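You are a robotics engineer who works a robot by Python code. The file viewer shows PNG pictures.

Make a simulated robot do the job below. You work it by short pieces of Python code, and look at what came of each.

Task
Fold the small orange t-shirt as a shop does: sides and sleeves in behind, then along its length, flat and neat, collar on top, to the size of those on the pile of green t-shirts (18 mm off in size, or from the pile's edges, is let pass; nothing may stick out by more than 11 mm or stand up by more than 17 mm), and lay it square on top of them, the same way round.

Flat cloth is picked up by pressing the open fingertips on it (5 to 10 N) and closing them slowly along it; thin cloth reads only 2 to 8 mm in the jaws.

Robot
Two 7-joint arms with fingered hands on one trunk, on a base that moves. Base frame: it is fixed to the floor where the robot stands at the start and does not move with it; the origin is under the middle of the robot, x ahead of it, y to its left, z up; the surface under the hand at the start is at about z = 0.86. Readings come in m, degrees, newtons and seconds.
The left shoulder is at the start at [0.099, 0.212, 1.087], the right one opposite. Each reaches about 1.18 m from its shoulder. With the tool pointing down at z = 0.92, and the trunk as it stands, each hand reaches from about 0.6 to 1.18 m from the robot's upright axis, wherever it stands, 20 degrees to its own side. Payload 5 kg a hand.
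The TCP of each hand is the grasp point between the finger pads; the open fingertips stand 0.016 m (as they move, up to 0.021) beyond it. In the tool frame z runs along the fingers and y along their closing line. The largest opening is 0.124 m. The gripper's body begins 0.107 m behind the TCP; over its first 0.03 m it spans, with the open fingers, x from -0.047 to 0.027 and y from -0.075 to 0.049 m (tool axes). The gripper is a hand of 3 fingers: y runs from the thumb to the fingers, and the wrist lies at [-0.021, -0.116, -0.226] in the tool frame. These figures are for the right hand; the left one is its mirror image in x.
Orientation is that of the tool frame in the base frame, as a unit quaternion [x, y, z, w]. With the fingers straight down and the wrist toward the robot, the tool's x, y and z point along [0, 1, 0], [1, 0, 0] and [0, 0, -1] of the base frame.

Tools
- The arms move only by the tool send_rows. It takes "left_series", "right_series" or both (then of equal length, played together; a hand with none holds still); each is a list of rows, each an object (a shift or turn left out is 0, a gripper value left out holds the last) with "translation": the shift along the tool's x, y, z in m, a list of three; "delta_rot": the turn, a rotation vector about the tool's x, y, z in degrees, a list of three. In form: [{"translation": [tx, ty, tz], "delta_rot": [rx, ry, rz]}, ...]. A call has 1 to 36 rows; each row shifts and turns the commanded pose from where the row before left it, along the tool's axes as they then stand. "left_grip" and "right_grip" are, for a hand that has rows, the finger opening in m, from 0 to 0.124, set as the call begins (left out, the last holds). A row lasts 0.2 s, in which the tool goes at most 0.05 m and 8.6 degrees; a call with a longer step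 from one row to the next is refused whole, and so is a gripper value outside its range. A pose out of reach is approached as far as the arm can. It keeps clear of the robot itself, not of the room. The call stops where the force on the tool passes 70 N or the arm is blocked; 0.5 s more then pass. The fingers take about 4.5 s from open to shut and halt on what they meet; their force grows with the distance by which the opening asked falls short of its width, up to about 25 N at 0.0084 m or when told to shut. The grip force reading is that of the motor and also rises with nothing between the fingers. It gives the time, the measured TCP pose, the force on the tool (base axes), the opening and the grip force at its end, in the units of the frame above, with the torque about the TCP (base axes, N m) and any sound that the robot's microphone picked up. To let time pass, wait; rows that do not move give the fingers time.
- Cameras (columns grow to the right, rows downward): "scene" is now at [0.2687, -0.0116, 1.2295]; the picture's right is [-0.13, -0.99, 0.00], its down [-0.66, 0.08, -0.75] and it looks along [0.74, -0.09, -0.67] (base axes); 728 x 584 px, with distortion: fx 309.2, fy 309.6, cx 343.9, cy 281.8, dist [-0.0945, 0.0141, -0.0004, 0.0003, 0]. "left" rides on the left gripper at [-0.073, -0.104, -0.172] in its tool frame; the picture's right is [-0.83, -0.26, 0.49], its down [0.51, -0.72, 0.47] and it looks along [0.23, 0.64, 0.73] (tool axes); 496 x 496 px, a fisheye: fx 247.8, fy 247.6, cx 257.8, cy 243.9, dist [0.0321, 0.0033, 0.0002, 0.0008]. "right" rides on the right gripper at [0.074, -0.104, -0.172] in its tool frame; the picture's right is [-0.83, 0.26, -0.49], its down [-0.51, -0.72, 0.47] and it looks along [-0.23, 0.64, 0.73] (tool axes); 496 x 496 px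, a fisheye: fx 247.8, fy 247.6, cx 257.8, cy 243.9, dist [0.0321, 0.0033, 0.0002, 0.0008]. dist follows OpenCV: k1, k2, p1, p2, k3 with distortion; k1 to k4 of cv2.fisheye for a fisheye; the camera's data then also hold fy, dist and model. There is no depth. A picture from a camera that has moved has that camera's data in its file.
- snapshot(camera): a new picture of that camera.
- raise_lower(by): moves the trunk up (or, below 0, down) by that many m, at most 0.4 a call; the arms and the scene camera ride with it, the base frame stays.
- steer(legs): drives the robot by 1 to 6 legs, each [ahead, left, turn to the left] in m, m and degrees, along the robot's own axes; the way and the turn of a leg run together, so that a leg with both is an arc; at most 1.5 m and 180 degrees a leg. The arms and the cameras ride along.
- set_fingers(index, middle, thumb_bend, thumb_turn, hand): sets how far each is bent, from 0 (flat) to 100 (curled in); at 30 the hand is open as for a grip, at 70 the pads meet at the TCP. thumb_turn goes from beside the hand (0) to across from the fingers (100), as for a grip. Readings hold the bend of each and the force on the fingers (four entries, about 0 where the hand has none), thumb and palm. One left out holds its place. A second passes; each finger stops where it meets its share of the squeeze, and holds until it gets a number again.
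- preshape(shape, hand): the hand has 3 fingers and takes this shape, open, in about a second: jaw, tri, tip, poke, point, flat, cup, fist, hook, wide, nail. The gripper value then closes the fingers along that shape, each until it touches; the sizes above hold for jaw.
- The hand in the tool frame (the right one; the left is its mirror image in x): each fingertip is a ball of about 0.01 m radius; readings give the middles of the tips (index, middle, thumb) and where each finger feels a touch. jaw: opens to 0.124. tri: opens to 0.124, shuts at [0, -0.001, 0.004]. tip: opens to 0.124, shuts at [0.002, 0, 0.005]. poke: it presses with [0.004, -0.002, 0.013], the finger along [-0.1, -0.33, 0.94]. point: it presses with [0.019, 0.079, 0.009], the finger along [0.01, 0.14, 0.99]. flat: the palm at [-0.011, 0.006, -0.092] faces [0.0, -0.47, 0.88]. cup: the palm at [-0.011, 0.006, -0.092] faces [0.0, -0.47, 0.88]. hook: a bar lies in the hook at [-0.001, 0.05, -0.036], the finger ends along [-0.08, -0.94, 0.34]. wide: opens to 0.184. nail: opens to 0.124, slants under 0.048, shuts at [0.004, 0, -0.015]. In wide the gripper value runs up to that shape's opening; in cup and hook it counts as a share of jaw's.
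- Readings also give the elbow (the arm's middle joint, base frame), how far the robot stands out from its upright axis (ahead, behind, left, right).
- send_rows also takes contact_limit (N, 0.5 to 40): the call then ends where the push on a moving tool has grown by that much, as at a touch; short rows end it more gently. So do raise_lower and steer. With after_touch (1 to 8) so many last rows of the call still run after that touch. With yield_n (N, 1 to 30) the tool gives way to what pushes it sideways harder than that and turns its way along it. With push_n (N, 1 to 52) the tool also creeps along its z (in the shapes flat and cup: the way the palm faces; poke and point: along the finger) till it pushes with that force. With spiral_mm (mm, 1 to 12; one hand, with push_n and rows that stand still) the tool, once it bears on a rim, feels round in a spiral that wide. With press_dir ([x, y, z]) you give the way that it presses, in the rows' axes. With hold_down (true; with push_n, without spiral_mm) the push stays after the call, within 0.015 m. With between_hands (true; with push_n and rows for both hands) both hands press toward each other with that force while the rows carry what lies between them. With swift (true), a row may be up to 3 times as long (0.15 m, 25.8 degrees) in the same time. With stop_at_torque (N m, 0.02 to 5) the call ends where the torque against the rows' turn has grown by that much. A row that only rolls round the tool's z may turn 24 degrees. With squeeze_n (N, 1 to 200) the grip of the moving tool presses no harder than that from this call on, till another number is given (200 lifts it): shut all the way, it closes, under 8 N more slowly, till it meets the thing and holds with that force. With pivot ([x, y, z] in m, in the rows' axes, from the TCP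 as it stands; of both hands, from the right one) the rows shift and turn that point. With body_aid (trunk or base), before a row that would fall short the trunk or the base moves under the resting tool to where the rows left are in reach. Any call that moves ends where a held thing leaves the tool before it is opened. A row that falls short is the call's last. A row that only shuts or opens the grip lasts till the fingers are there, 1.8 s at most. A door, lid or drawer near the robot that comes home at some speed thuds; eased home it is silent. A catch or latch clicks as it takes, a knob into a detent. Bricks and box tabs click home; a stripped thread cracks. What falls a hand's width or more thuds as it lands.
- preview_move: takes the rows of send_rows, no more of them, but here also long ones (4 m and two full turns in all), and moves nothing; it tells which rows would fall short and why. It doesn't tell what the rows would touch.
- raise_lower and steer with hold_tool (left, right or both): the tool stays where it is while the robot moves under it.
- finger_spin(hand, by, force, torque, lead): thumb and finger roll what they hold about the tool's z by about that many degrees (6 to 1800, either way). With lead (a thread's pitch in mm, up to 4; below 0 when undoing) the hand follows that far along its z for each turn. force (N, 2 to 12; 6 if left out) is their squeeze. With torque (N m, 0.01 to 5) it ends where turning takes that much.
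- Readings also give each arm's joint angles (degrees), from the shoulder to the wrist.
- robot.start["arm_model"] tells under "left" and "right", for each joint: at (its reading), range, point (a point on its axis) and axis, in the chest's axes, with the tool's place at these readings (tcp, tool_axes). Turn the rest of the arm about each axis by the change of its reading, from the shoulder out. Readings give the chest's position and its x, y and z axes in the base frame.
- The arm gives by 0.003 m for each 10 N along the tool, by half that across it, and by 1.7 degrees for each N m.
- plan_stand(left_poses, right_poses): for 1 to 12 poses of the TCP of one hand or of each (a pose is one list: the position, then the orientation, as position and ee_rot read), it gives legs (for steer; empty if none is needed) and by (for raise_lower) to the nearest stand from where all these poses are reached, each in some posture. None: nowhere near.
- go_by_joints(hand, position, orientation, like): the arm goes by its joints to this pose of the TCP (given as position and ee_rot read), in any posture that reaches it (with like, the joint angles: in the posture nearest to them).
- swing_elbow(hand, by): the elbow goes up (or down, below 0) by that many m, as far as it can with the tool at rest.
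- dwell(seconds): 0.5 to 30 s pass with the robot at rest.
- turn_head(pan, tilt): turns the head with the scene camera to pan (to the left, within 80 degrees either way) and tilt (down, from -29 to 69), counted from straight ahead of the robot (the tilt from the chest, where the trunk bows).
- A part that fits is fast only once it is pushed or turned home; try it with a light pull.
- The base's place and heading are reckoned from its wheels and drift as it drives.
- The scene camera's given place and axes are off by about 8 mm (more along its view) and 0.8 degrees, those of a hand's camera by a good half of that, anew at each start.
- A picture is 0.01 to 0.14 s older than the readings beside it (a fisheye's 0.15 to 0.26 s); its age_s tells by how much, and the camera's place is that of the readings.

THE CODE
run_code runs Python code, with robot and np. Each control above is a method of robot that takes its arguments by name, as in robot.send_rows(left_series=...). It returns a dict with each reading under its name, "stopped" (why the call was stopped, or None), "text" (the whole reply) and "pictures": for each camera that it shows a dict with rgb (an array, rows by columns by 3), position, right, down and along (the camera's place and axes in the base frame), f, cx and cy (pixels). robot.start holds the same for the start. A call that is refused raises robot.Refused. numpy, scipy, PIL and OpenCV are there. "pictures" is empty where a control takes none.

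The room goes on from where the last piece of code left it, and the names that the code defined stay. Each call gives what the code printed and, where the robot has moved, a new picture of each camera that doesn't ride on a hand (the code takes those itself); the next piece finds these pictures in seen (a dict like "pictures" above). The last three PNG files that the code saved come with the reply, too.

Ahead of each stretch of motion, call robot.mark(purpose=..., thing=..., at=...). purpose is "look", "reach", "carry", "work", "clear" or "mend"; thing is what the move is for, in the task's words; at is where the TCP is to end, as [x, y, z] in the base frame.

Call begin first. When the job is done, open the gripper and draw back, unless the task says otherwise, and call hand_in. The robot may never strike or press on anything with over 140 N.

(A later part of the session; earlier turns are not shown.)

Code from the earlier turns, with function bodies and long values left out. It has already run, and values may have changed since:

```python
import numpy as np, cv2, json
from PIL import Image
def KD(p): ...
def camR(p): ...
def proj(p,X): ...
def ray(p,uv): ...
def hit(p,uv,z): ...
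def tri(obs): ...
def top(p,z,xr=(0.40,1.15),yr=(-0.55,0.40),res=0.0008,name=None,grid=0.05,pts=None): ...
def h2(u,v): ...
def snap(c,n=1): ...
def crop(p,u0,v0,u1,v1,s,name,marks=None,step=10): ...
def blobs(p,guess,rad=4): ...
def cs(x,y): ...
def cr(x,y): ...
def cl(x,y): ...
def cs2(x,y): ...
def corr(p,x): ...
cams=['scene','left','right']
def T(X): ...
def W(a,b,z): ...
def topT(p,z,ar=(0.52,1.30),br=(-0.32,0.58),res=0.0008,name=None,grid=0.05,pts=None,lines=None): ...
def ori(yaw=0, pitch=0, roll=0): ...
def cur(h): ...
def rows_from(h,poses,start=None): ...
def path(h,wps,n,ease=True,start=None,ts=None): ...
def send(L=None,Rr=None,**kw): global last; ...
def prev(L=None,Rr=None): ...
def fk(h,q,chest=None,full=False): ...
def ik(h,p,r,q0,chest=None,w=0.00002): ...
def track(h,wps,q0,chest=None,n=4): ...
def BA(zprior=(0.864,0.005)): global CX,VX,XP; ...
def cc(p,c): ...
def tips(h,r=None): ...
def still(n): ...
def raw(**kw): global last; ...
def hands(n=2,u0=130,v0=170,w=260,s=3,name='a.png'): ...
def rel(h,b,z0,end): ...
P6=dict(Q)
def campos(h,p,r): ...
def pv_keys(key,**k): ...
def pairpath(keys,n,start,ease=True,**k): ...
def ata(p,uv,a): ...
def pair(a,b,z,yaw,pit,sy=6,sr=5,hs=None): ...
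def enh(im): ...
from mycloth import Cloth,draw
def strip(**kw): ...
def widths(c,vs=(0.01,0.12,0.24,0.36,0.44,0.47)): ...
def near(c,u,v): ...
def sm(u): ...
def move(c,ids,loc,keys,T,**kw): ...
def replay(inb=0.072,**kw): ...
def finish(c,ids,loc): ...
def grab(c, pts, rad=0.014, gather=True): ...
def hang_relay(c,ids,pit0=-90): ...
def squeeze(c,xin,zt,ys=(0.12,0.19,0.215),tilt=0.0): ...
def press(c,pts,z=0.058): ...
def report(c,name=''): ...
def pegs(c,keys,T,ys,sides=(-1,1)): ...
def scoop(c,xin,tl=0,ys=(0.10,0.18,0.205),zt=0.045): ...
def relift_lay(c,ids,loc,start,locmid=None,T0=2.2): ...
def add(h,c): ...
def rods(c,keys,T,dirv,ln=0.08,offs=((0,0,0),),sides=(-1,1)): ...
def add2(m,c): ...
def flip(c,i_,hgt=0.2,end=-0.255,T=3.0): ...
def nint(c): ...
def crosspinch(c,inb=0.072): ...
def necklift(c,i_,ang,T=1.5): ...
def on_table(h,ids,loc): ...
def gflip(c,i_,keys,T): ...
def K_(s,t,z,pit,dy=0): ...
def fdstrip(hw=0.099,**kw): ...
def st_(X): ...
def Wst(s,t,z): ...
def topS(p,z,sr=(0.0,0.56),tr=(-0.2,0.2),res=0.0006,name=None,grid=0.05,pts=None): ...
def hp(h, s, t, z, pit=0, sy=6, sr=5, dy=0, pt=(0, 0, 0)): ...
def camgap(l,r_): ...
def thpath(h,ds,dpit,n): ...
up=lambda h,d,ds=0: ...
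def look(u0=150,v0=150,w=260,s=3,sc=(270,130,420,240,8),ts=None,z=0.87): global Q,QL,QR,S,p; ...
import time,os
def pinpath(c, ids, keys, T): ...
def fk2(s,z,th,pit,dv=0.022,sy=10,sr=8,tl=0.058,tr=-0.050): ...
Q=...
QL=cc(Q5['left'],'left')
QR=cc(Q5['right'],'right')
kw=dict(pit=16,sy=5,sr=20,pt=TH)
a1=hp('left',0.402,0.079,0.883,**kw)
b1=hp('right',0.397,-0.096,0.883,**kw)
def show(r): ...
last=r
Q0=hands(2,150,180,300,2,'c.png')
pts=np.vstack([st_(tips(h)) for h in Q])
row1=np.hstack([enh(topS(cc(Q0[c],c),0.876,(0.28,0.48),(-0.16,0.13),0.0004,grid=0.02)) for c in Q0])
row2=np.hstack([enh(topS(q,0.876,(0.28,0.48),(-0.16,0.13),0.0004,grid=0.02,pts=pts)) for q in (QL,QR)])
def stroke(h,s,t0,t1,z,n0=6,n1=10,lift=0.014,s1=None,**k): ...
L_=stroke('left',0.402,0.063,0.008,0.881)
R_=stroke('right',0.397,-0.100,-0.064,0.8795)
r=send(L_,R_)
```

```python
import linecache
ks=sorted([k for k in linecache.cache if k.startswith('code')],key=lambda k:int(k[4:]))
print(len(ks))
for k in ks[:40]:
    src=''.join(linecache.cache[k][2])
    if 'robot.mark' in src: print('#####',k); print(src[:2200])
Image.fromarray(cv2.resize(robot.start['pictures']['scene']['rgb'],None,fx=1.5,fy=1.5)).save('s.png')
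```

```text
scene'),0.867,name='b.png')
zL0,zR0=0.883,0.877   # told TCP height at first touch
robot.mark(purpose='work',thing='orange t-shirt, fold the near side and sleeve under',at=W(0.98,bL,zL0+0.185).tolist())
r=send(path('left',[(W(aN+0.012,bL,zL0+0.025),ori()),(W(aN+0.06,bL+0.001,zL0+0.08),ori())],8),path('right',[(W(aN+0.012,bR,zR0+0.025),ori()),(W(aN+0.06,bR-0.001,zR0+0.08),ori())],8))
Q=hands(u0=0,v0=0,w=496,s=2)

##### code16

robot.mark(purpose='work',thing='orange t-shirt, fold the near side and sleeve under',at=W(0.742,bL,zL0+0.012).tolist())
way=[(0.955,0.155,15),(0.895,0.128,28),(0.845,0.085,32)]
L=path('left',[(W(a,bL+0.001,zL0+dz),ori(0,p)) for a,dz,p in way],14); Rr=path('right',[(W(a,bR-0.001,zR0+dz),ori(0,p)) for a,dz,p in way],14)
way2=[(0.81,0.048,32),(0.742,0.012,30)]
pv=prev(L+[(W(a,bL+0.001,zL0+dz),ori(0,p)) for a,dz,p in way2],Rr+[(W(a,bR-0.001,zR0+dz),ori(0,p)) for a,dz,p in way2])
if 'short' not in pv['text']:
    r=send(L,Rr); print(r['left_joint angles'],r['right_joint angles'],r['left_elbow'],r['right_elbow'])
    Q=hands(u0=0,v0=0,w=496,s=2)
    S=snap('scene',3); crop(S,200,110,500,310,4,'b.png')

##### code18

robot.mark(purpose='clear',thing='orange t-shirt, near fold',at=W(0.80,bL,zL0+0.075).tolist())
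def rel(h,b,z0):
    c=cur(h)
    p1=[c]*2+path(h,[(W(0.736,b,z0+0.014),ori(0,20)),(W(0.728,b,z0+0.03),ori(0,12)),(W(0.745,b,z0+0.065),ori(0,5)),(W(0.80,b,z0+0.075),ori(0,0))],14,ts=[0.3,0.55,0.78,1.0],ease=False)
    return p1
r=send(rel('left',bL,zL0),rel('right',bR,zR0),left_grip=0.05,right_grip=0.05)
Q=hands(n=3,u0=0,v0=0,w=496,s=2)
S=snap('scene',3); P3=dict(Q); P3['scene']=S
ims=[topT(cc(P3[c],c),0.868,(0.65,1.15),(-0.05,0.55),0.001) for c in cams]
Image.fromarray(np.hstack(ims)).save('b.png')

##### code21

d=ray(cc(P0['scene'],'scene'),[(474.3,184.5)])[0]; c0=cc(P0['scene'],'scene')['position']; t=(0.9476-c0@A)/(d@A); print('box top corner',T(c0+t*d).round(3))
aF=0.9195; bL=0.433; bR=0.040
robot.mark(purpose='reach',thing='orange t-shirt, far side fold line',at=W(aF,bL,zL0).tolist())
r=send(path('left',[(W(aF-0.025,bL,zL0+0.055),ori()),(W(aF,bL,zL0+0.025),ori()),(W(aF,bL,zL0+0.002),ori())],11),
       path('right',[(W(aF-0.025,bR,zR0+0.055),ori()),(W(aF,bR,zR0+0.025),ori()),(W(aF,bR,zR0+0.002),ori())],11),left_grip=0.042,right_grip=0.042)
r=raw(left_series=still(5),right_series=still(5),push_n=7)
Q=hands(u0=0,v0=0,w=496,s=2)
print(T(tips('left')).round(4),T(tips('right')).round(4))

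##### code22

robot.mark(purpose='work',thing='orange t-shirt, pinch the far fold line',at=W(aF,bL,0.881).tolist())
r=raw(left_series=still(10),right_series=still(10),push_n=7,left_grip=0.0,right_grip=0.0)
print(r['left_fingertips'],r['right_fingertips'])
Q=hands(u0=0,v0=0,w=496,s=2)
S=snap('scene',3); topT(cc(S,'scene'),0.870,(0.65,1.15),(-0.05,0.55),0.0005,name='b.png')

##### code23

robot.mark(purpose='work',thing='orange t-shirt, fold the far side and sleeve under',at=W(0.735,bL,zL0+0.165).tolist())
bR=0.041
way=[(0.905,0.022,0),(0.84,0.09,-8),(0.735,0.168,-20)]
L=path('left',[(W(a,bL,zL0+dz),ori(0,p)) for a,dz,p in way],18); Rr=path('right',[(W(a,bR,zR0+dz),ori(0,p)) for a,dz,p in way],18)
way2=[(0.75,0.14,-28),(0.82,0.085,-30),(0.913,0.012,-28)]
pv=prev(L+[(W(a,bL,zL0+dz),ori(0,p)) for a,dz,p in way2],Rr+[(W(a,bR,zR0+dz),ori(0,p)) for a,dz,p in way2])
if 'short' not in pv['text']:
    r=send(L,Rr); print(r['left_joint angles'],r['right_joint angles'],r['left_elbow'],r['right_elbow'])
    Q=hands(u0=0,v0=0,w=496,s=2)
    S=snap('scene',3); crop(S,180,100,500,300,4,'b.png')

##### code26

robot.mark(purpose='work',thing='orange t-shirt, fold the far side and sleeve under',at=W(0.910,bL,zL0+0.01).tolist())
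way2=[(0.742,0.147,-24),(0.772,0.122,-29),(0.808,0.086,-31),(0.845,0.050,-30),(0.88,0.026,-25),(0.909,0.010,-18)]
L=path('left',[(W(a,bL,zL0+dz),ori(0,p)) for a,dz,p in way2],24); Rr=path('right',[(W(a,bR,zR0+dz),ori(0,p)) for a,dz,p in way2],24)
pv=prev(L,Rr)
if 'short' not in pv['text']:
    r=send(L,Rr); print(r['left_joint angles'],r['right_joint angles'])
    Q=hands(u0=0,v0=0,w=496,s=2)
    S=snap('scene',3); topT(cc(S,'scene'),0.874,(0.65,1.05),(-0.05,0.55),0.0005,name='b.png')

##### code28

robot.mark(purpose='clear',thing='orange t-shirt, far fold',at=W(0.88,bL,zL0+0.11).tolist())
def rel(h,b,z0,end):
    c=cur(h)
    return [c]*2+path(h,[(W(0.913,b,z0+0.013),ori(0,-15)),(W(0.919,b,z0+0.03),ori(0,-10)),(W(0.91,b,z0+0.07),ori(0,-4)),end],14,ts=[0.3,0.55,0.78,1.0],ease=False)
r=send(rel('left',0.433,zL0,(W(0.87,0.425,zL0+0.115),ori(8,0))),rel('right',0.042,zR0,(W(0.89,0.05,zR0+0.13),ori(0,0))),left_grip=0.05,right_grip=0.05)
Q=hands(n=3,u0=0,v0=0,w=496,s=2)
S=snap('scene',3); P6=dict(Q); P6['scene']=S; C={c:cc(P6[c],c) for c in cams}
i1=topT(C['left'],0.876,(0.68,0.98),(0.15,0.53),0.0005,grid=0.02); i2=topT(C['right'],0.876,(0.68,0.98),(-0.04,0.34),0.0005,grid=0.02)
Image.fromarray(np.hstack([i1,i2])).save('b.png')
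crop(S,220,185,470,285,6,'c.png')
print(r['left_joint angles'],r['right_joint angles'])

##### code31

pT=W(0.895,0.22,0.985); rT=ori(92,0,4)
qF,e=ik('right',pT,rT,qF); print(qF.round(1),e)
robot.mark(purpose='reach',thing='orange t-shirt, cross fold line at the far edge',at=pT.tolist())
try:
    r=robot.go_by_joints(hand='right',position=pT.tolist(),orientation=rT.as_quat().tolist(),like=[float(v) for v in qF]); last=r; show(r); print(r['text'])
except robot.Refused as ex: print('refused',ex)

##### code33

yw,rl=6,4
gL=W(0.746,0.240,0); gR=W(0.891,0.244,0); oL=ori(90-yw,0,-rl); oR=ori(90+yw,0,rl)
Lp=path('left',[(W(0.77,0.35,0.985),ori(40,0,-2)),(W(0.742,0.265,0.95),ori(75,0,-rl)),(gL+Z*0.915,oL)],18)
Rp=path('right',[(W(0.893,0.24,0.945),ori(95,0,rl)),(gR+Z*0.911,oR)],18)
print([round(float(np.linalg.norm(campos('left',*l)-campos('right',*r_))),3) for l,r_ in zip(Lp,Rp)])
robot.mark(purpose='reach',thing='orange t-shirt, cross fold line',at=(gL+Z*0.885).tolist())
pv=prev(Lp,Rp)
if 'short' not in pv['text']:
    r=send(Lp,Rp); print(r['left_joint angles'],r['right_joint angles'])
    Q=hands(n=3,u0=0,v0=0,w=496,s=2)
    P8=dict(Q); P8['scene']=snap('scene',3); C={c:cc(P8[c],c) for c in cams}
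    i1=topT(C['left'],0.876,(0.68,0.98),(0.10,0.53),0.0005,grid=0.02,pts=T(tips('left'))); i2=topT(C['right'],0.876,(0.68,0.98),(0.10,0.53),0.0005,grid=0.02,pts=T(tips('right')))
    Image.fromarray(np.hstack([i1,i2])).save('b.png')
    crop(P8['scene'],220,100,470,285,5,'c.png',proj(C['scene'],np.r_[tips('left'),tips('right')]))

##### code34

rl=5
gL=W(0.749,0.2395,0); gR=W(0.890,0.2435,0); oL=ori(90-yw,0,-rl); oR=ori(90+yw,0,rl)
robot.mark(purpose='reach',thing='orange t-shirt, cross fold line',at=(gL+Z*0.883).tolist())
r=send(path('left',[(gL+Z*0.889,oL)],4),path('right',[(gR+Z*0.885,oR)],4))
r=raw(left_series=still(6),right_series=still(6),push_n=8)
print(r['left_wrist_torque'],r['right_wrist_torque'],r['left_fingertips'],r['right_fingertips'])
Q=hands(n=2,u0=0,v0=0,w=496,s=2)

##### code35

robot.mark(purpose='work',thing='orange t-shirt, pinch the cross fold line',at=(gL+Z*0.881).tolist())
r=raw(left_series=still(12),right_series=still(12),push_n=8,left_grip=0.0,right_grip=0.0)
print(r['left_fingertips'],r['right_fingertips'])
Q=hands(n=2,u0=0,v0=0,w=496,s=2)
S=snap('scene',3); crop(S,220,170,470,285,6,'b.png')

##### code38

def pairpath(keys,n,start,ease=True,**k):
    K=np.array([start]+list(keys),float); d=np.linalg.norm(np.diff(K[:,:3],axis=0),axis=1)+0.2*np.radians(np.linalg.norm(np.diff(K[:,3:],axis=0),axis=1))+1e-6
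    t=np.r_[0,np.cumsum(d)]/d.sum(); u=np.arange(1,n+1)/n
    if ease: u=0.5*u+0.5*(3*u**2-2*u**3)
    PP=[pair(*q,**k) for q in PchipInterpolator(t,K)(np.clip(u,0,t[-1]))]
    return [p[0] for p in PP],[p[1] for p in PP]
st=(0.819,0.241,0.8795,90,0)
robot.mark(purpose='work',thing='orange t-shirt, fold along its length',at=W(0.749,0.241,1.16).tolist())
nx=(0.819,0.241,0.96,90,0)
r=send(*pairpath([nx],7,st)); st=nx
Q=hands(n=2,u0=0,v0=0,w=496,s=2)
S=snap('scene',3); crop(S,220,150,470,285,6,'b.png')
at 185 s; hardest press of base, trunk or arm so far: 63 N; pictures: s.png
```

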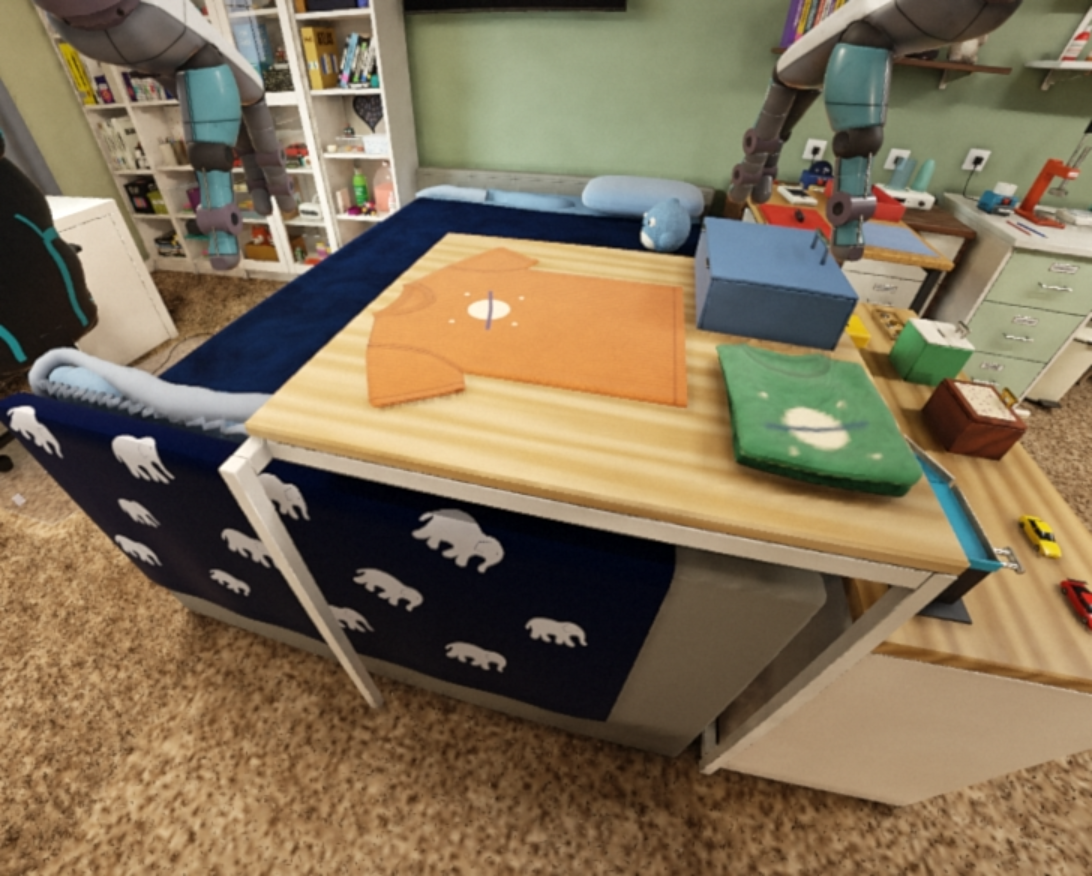

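```python
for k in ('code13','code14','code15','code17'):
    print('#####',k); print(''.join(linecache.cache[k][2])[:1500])
C={c:cc(P6[c],c) for c in cams}
i1=topT(C['left'],0.876,(0.68,0.98),(0.15,0.53),0.0005,grid=0.02); i2=topT(C['right'],0.876,(0.68,0.98),(-0.04,0.34),0.0005,grid=0.02)
Image.fromarray(np.hstack([i1,i2])).save('b.png')
crop(P6['scene'],220,185,470,285,6,'c.png');
```

```text
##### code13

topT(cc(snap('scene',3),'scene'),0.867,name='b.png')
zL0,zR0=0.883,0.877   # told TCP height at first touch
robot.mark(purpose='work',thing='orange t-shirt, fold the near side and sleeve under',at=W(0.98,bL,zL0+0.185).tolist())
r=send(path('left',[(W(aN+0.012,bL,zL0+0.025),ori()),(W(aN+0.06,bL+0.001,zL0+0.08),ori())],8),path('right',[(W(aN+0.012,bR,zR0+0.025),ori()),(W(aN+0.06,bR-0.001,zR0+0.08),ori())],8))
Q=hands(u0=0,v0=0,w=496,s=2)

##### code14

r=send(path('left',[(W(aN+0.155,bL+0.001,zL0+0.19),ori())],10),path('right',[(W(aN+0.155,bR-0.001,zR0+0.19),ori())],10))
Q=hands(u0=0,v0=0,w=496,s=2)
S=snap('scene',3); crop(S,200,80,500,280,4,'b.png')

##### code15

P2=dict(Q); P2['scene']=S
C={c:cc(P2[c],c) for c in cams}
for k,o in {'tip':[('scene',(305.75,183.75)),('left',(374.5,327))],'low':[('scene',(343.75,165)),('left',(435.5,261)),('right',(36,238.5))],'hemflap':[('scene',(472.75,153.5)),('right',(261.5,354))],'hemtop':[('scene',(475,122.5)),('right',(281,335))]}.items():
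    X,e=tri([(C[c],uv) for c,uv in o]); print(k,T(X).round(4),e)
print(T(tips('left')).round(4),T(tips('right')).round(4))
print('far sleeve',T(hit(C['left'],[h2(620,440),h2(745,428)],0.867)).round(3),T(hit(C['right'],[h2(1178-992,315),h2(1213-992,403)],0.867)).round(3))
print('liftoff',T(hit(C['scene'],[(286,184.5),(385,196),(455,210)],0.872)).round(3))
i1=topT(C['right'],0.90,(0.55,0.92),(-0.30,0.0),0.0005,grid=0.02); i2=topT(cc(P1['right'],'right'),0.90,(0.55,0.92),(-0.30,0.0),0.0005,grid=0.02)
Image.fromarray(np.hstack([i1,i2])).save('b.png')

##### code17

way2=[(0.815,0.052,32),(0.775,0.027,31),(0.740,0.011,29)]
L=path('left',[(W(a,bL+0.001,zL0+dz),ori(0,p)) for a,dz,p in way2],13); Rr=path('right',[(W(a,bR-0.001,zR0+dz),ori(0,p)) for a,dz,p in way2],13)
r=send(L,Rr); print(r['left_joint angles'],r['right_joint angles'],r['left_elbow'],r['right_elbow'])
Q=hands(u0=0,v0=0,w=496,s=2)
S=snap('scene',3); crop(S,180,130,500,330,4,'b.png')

at 185 s; hardest press of base, trunk or arm so far: 63 N; pictures: b.png, c.png
```

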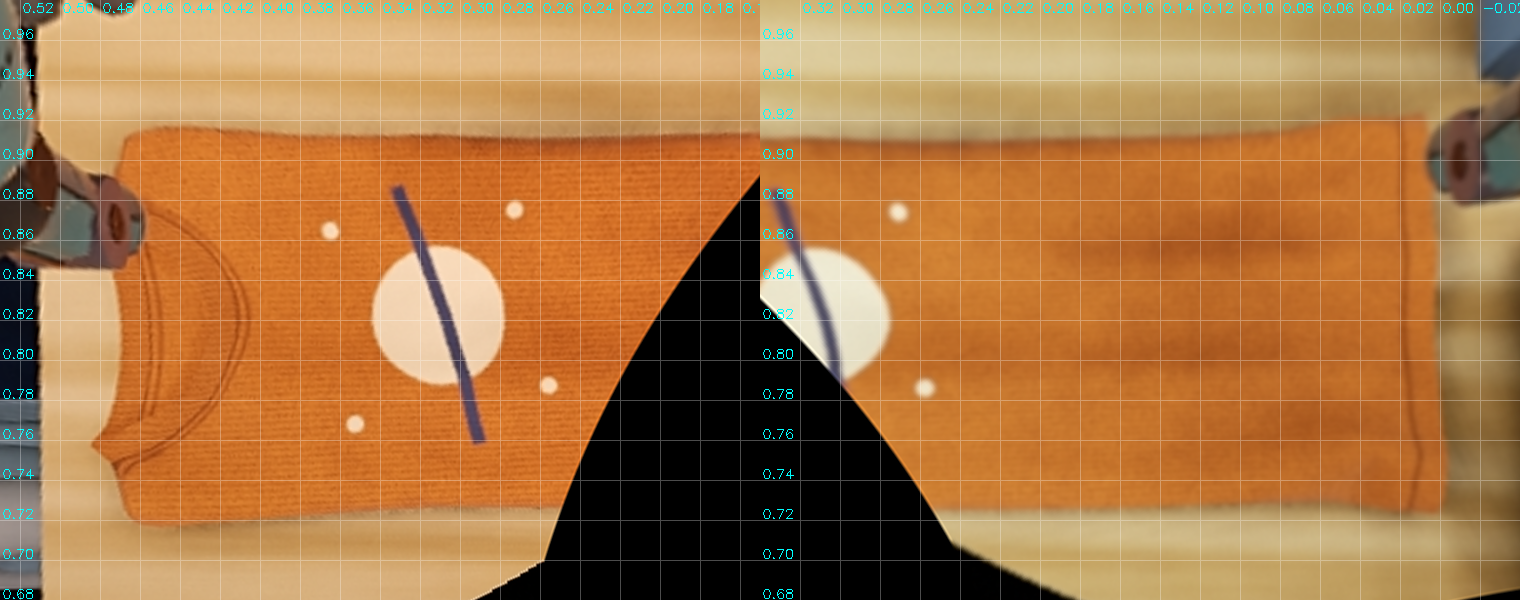

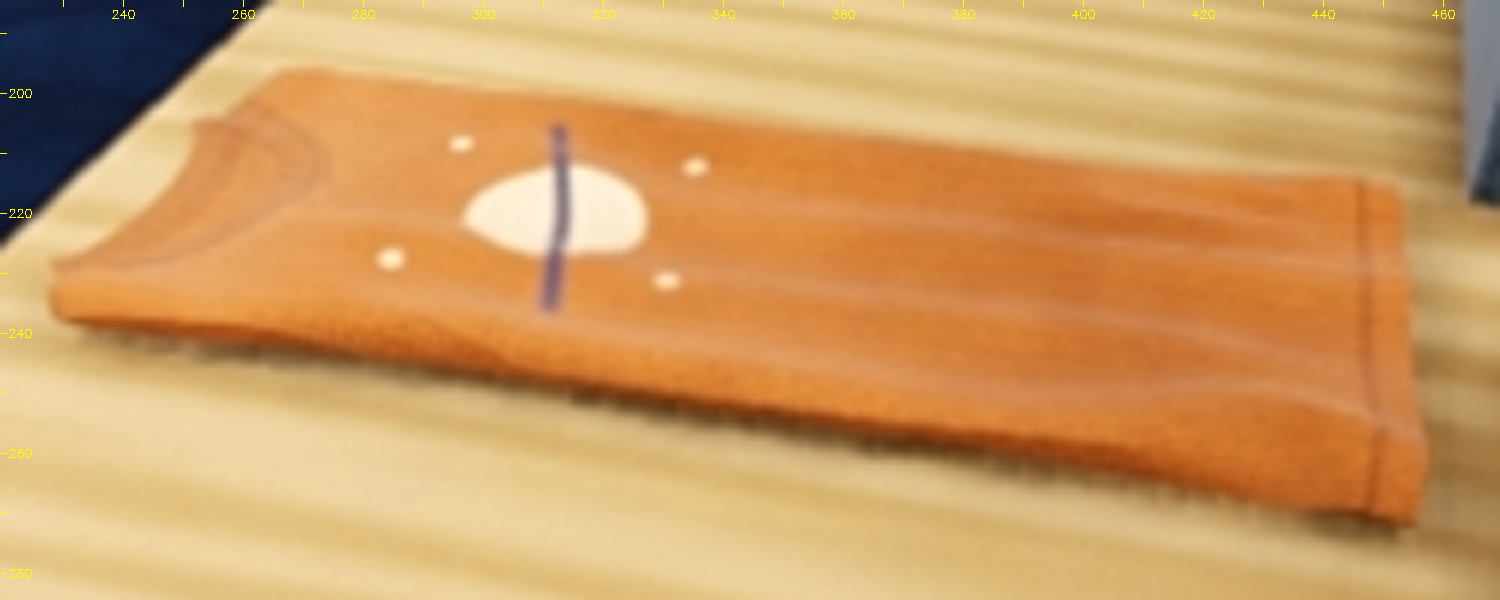

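```python
def strip2(hw0=0.096,hw1=0.096,**kw):
    c=Cloth(**kw); u,v=c.uv.T; au=abs(u); zt_=0.016; hw=hw0+(hw1-hw0)*v/0.475
    for sgn,zb in [(-1,0.002),(1,0.009)]:
        w=np.sign(u)==sgn; r=(zt_-zb)/2; s0=hw[w]-np.pi*r/2; th=np.clip((au[w]-s0)/r,0,np.pi)
        c.x[w,0]=sgn*(np.minimum(au[w],s0)+r*np.sin(th)-np.maximum(au[w]-s0-np.pi*r,0)); c.x[w,2]=zb+r+r*np.cos(th)
    c.x[u==0,2]=zt_; c.damp=30; c.run(0.5); c.damp=4; return c
def ridge(c,v0,inb=0.072,hw=0.096):
    v0=round(v0/0.018)*0.018; ids=[];loc=[]
    for sg in (-1,1):
        for uu,lay in [(inb,0),(2*hw-inb,1)]:
            for v,k in [(v0-0.018,-1),(v0+0.018,1),(v0,0)]:
                ids.append(near(c,sg*uu,v)); loc.append((sg*inb,k*(0.011-0.007*lay),(-0.008*lay if k else 0.0135-0.0065*lay)))
    ids=np.array(ids); loc=np.array(loc); y0=c.x[ids,1].mean(); x0=c.x[ids].copy(); tg=loc+[0,y0,0.016]
    c.run(0.8,lambda u:(ids,x0+(tg-x0)*sm(u))); return ids,loc,y0
def wprof(c,vs=(0.01,0.06,0.12,0.18,0.24,0.30,0.36,0.42,0.46)): return [round(np.ptp(c.x[abs(c.uv[:,1]-v)<0.015,0])*1000) for v in vs]
def P9(v0,mu_c=0.9,mu_t=0.35,hw0=0.096,hw1=0.096,**kw):
    c=strip2(hw0,hw1,mu_c=mu_c,mu_t=mu_t,**kw); out=[]; print('strip',wprof(c))
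    if v0>0:
        ids,loc,y=ridge(c,v0,hw=hw0); H=v0+0.01
        move(c,ids,loc,[(0,y,0.016,0),(0,y+0.01,H*0.6,0),(0,y+0.03,H,0)],1.3)
        move(c,ids,loc,[(0,y+0.03,H,0),(0,y+0.02,H-0.015,10),(0,y-0.01,H*0.65,25),(0,y+0.02-v0*0.8,0.03,30),(0,y+0.015-v0,0.018,30)],1.8); c.run(0.6)
        print('prefold',wprof(c)); out.append(c.copy())
    ids,loc,y=ridge(c,0.432,0.066,hw=hw1); yh=c.x[c.uv[:,1]<0.001][:,1].mean(); yf=c.x[:,1].min(); L=0.432-v0-0.015
    if v0>0:
        k=[(0,y,0.016,0),(0,y-0.06,0.14,0),(0,yf+0.12,L*0.85,0),(0,yf-0.005,L+0.005,0)]
    else:
        k=[(0,y,0.016,0),(0,y-0.06,0.14,0),(0,yf+0.15,L*0.85,0),(0,yf+0.03,L+0.025,0)]
    move(c,ids,loc,k,3.0); print('up',wprof(c)); out.append(c.copy())
    d=0.225-v0; k2=[k[-1],(0,yf-0.04,L-0.02,0),(0,yf-d*0.6-0.03,L-d*0.6,0),(0,yf-d-0.02,L-d+0.005,0)]
    move(c,ids,loc,k2,2.0); print('half',wprof(c)); out.append(c.copy()); yF=yf-d-0.005
    k3=[k2[-1],(0,yF+0.04,0.185,5),(0,yF+0.11,0.13,10),(0,yF+0.165,0.065,15),(0,yF+0.185,0.035,15)]
    move(c,ids,loc,k3,2.0); c.run(0.8); print('end',wprof(c)); report(c); out.append(c.copy()); return out
t0=time.time(); ims=[]
for v0 in (0,0.072,0.126):
    print('v0',v0); o=P9(v0); ims.append(np.hstack([draw(o[-3],views=((0,2,1),(1,2,0)),size=320,span=0.5),draw(o[-1],size=320,span=0.32)]))
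Image.fromarray(np.vstack(ims)).save('a.png'); print(time.time()-t0)
```

```text
v0 0
strip [176, 177, 176, 176, 176, 178, 178, 176, 177]
up [237, 230, 224, 213, 202, 196, 184, 168, 156]
half [200, 247, 287, 315, 255, 222, 186, 167, 155]
end [326, 350, 347, 328, 251, 216, 167, 184, 183]
 y -221 15 x -182 169 collar [237, 245, 191, 181, 187] hem [326, 340, 348, 350, 328] top med/max 29 54
v0 0.072
strip [176, 177, 176, 176, 176, 178, 178, 176, 177]
prefold [164, 174, 173, 172, 175, 178, 178, 176, 177]
up [163, 170, 178, 177, 186, 189, 181, 167, 153]
half [168, 171, 184, 188, 209, 217, 192, 167, 152]
end [184, 176, 183, 179, 240, 216, 197, 187, 186]
 y -164 67 x -122 118 collar [233, 224, 203, 193, 192] hem [211, 222, 189, 181, 184] top med/max 39 68
v0 0.126
strip [176, 177, 176, 176, 176, 178, 178, 176, 177]
prefold [132, 134, 179, 173, 175, 179, 178, 176, 177]
up [149, 133, 184, 195, 196, 195, 187, 167, 154]
half [162, 135, 171, 182, 247, 237, 197, 167, 154]
end [167, 134, 168, 172, 249, 257, 210, 186, 181]
 y -85 150 x -134 125 collar [246, 257, 220, 199, 186] hem [198, 225, 184, 179, 115] top med/max 45 64
36.298770904541016
at 185 s; hardest press of base, trunk or arm so far: 63 N; pictures: a.png
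```

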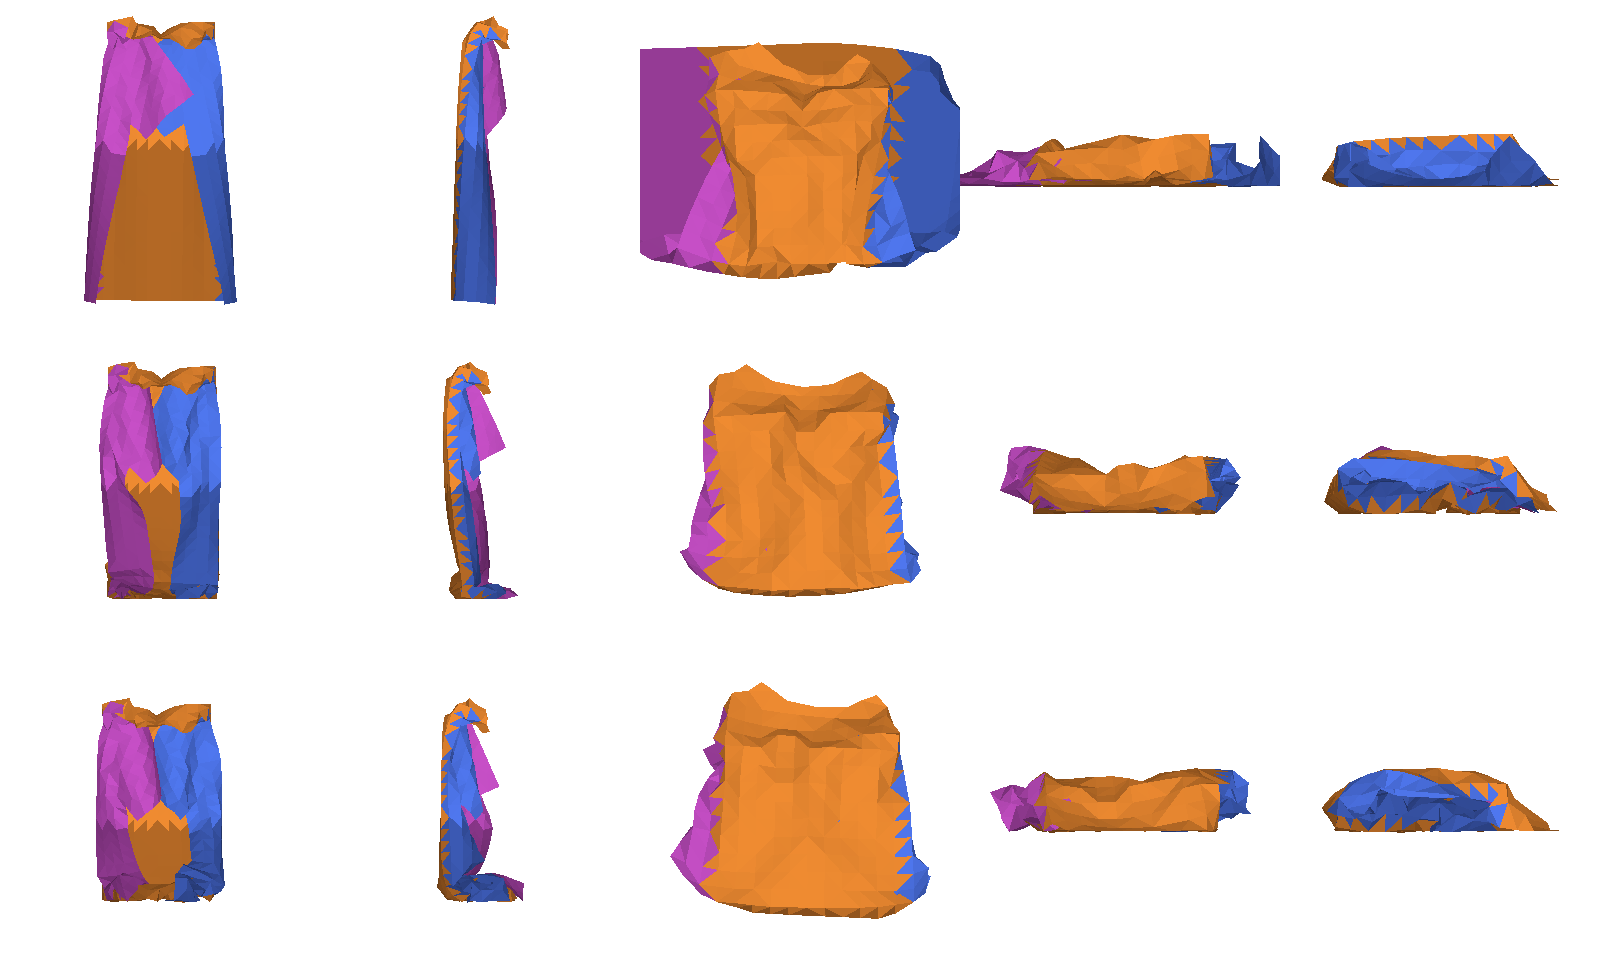

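```python
k2=dict(kw,sr=12)
a3=hp('left',0.402,0.066,0.881,**kw); b3=hp('right',0.397,-0.103,0.8795,**kw)
a4=hp('left',0.398,0.112,0.880,**k2); b4=hp('right',0.390,-0.155,0.8785,**k2)
robot.mark(purpose='mend',thing='orange t-shirt: smooth the hem and open its flaps',at=[float(x) for x in (a4[0]+b4[0])/2])
L_=path('left',[a3,a4],18,ts=[0.5,1]); R_=path('right',[b3,b4],18,ts=[0.5,1])
r=prev(L_,R_)
if 'fall short' not in r['text']:
    r=send(L_,R_)
    look(150,180,340,2,sc=(270,140,450,310,6),ts=((0.28,0.48),(-0.21,0.17),0.0005),z=0.876)
```

```text
every row is in reach
left fingertips at the last pose, as now bent (base frame): [[1.04, 0.008, 0.898], [1.04, 0.032, 0.894], [0.977, 0.014, 0.88]]
right fingertips at the last pose, as now bent (base frame): [[1.064, -0.229, 0.894], [1.071, -0.252, 0.89], [1.006, -0.252, 0.876]]
t 189.5 stopped None
left T [0.927  0.3946 0.8932] z [ 0.32 -0.06 -0.95] y [0.87 0.41 0.27] F [ 0.7 -0.8  0.7] gap 0.0442 gf 0.1 ff [0.1, 0.0, 0.1, 0.0, 0.0, 0.0]
right T [1.0517 0.163  0.8884] z [ 0.11  0.31 -0.95] y [0.79 0.55 0.27] F [ 0.1  0.3 -0.2] gap 0.0454 gf 0.0 ff [0.1, 0.0, 0.0, 0.0, 0.0, 0.0]
  elbows [0.348 0.575 1.078] [ 0.632 -0.293  1.113] j [125.0, 28.0, -90.0, 80.0, 45.0, -55.0, 73.0] [131.0, 43.0, -102.0, 70.0, 92.0, -30.0, 18.0]
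at 190 s; hardest press of base, trunk or arm so far: 63 N; pictures: scene, a.png, s.png, b.png
```

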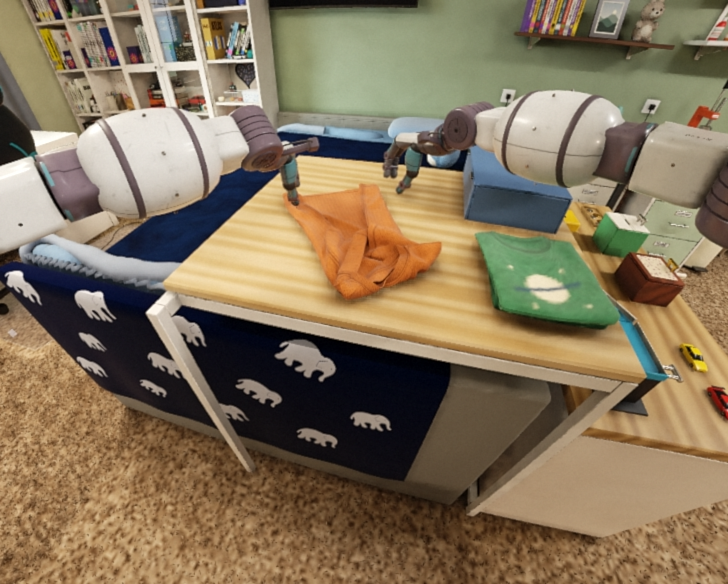

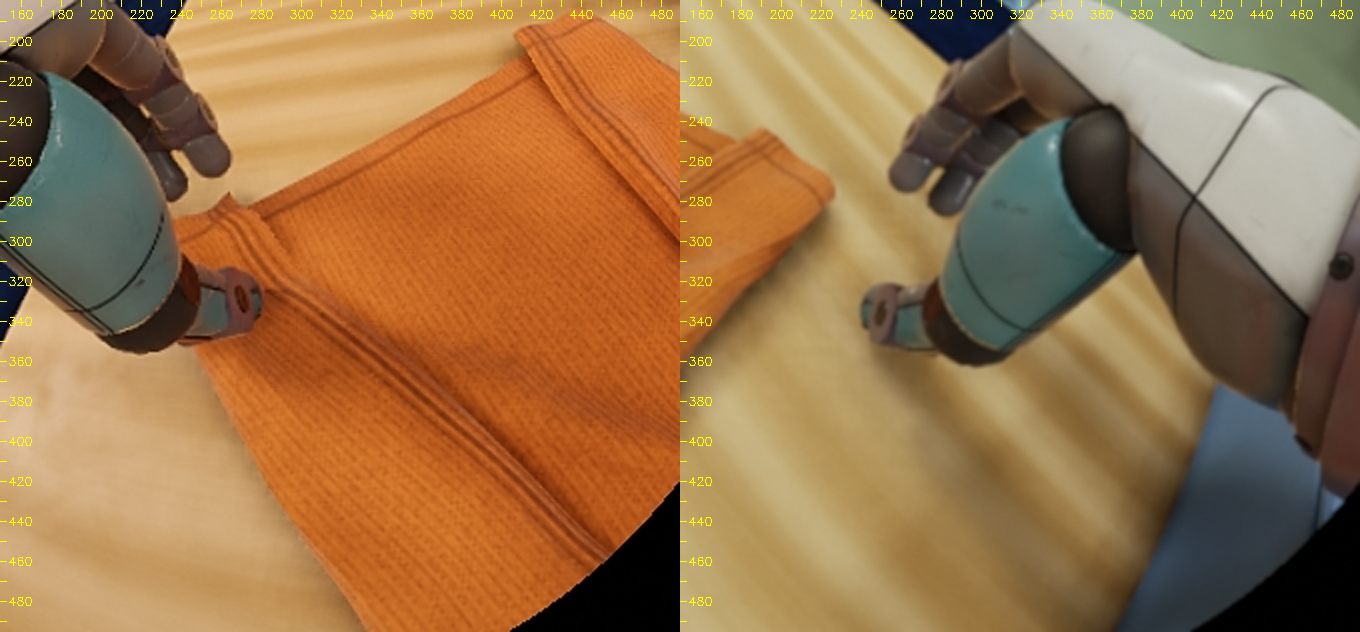

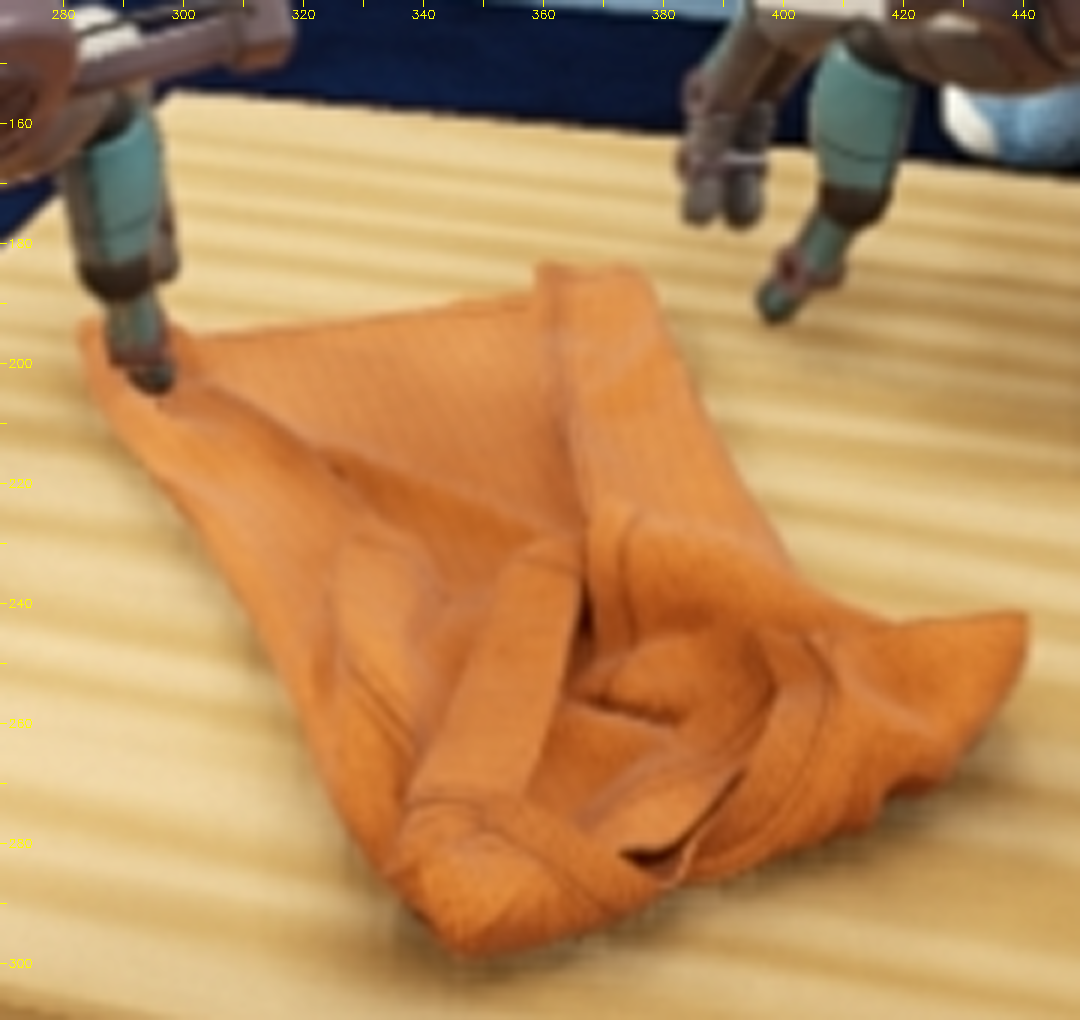

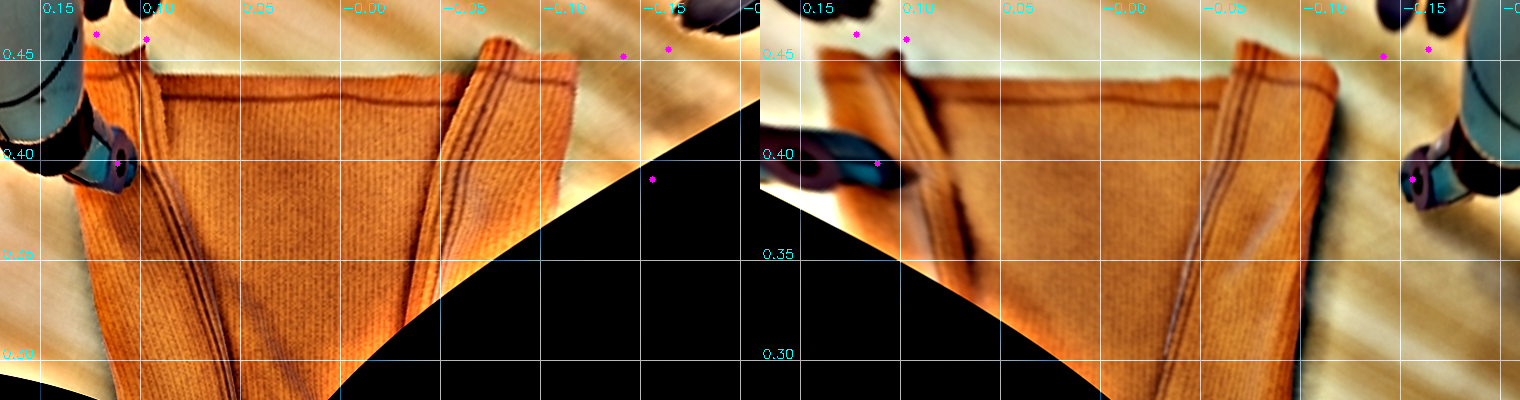

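```python
def hq(h,s,t,z,yaw,pit=0,roll=0,pt=(0,0,0)):
    r_=ori(yaw,pit,roll); return (Wst(s,t,z-(0.004 if h=='right' else 0))-r_.apply(pt),r_)
TH6=np.array([0,-0.041,0.003])
for yw in (-35,-45,-55):
    g0=hq('right',0.425,-0.039,0.93,yw,pt=TH6); g1=hq('right',0.425,-0.039,0.8785,yw,pt=TH6); g2=hq('right',0.42,-0.125,0.8785,yw,pt=TH6)
    r=robot.preview_move(right_series=rows_from('right',[g0,g1,g2])); print(yw,[l for l in r['text'].split('\n') if 'fingertips' not in l])
    track('right',[g0,g1,g2],last['right_joint angles'])
```

```text
-35 ['every row is in reach']
right [1.03 0.24 0.93] [ 137.   12. -108.   45.   72.  -86.   90.] 0.0 elbow [ 0.63 -0.04  1.17]
right [1.03 0.24 0.88] [ 134.   12. -109.   46.   71.  -84.   93.] 0.0 elbow [ 0.63 -0.04  1.14]
right [1.07 0.16 0.88] [ 135.   18. -110.   46.   70.  -81.   88.] 0.0 elbow [ 0.64 -0.09  1.14]
-45 ['every row is in reach']
right [1.03 0.23 0.93] [ 136.    9. -107.   40.   71.  -92.   96.] 0.0 elbow [ 0.63 -0.02  1.16]
right [1.03 0.23 0.88] [ 133.   10. -108.   41.   70.  -90.   99.] 0.0 elbow [ 0.63 -0.02  1.13]
right [1.07 0.16 0.88] [ 133.   16. -108.   42.   70.  -87.   95.] 0.0 elbow [ 0.64 -0.07  1.14]
-55 ['every row is in reach']
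right [1.02 0.23 0.93] [ 135.    6. -106.   34.   71.  -97.  101.] 0.0 elbow [0.62 0.01 1.15]
right [1.02 0.23 0.88] [ 132.    7. -106.   35.   70.  -95.  104.] 0.0 elbow [0.62 0.   1.12]
right [1.06 0.15 0.88] [ 132.   13. -107.   37.   69.  -92.  100.] 0.0 elbow [ 0.64 -0.05  1.13]
at 190 s; hardest press of base, trunk or arm so far: 63 N; pictures: scene
```

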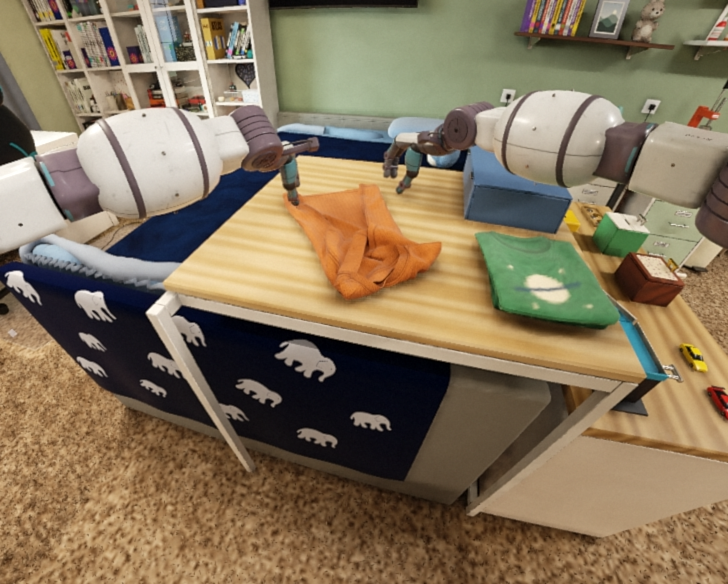

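```python
def spheres(h,q,chest=None):
    P,r_,J=fk(h,q,chest,True); sg=1 if h=='right' else -1; o=[]
    sh,el,wr=J[1],J[3],J[5]
    for u in (0.3,0.55,0.8): o.append((sh+(el-sh)*u,0.07,'upper'))
    o.append((el,0.082,'elbow')); Lf=np.linalg.norm(wr-el)
    for d,rr in ((0.07,0.05),(0.13,0.075),(0.18,0.082),(0.23,0.078),(0.30,0.055),(0.36,0.06)): o.append((wr+(el-wr)*d/Lf,rr,'fore'))
    o.append((wr,0.05,'wrist'))
    for pt,rr,nm in [((-0.021,-0.116,-0.226),0.058,'wrist'),((-0.015,-0.06,-0.17),0.045,'hand'),((-0.01,-0.02,-0.125),0.042,'hand'),((-0.005,0.035,-0.11),0.032,'hand'),((0,-0.045,-0.07),0.022,'thumb'),((0.074,-0.104,-0.178),0.022,'cam'),((0.035,-0.095,-0.185),0.012,'stalk')]:
        o.append((P+r_.apply([pt[0]*sg,pt[1],pt[2]]),rr,nm))
    return o
BOXES={'table':((0.55,1.26),(-0.27,0.518),0.8645),'pile':((0.61,0.86),(-0.255,-0.03),0.902),'box':((0.94,1.16),(-0.26,-0.02),0.955),'handle':((0.98,1.12),(-0.25,-0.18),1.0)}
def envclr(sp_):
    best=(9,'')
    for c_,rr,nm in sp_:
        t=T(c_)
        for k,(ar,br,zt) in BOXES.items():
            d=np.linalg.norm([max(ar[0]-t[0],0,t[0]-ar[1]),max(br[0]-t[1],0,t[1]-br[1]),max(t[2]-zt,0)])-rr
            if d<best[0]: best=(d,nm+'-'+k)
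    return best
def armclr(a,b):
    return min((np.linalg.norm(x[0]-y[0])-x[1]-y[1],x[2]+'-'+y[2]) for x in a for y in b)
def check(L_=None,R_=None,q0=None,every=2,chest=None,verbose=True):
    q=dict(q0) if q0 else {h:np.array(last[h+'_joint angles'],float) for h in ('left','right')}
    n=len(L_ or R_); worst={'arm':(9,''),'left':(9,''),'right':(9,'')}; err=0
    for i in sorted(set(list(range(0,n,every))+[n-1])):
        for h,PP in (('left',L_),('right',R_)):
            if PP: q[h],e=ik(h,*PP[i],q[h],chest); err=max(err,e)
        sp_={h:spheres(h,q[h],chest) for h in q}
        worst['arm']=min(worst['arm'],armclr(sp_['left'],sp_['right'])+(i,))
        for h in q: worst[h]=min(worst[h],envclr(sp_[h])+(i,))
    if verbose: print('check',{k:(round(float(v[0]),3),)+v[1:] for k,v in worst.items()},'ikerr',round(err,4),'q',q['left'].round().tolist(),q['right'].round().tolist())
    return q
print(envclr(spheres('right',[107.7,34,-50,68.5,69.6,-55.2,14.2])))
yw=-45
g0=hq('right',0.425,-0.039,0.915,yw,pt=TH6); g1=hq('right',0.425,-0.039,0.8785,yw,pt=TH6); g2=hq('right',0.42,-0.125,0.8785,yw,pt=TH6)
gm=hq('right',0.41,-0.10,0.935,0,5,4,pt=TH6)
R_=path('right',[gm,g0],14); check(None,R_+[g1,g2]);
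```

```text
(np.float64(-0.006046718617062227), 'elbow-pile')
check {'arm': (0.02, 'cam-fore', 14), 'left': (0.06, 'thumb-table', 0), 'right': (0.061, 'thumb-table', 15)} ikerr 0.0 q [125.0, 28.0, -90.0, 80.0, 45.0, -55.0, 73.0] [136.0, 15.0, -115.0, 42.0, 76.0, -84.0, 95.0]
at 190 s; hardest press of base, trunk or arm so far: 63 N; pictures: none, as the robot has not moved
```

```python
yw=-40
g0=hq('right',0.424,-0.039,0.897,yw,pt=TH6); g1=hq('right',0.424,-0.039,0.8785,yw,pt=TH6)
gm=hq('right',0.41,-0.11,0.925,0,5,4,pt=TH6); gm2=hq('right',0.422,-0.05,0.92,-35,0,0,pt=TH6)
a5=hp('left',0.398,0.112,0.879,**dict(kw,sr=21))
R_=path('right',[gm,gm2,g0],16); L_=path('left',[a5],16); check(L_+[a5],R_+[g1])
robot.mark(purpose='mend',thing='orange t-shirt: scoop the right hem flap open',at=[float(x) for x in g1[0]])
r=send(L_,R_,right_grip=0.06)
look(150,150,340,2,sc=(270,140,450,310,6),ts=((0.30,0.50),(-0.21,0.10),0.00045),z=0.874)
print(st_(tips('right')).round(4))
```

```text
check {'arm': (0.051, 'cam-fore', 16), 'left': (0.057, 'thumb-table', 16), 'right': (0.061, 'thumb-table', 16)} ikerr 0.0 q [122.0, 30.0, -88.0, 81.0, 47.0, -47.0, 74.0] [136.0, 10.0, -114.0, 44.0, 76.0, -85.0, 97.0]
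t 193.3 stopped None
left T [0.926  0.3969 0.8922] z [ 0.37 -0.2  -0.91] y [0.87 0.4  0.27] F [ 0.3 -0.1  2.3] gap 0.0451 gf 0.0 ff [0.0, 0.1, 0.1, 0.0, 0.0, 0.0]
right T [1.0285 0.2376 0.8965] z [ 0.  0. -1.] y [ 0.76 -0.65  0.  ] F [ 0.3  0.  -0.2] gap 0.0582 gf 0.1 ff [0.0, 0.0, 0.0, 0.0, 0.0, 0.0]
  elbows [0.329 0.592 1.058] [ 0.627 -0.028  1.163] j [122.0, 31.0, -87.0, 81.0, 47.0, -47.0, 73.0] [137.0, 10.0, -115.0, 44.0, 77.0, -85.0, 96.0]
[[ 0.4595 -0.1111  0.8924]
 [ 0.4386 -0.1197  0.8907]
 [ 0.4243 -0.0384  0.8934]]
at 193 s; hardest press of base, trunk or arm so far: 63 N; pictures: scene, a.png, s.png, b.png
```

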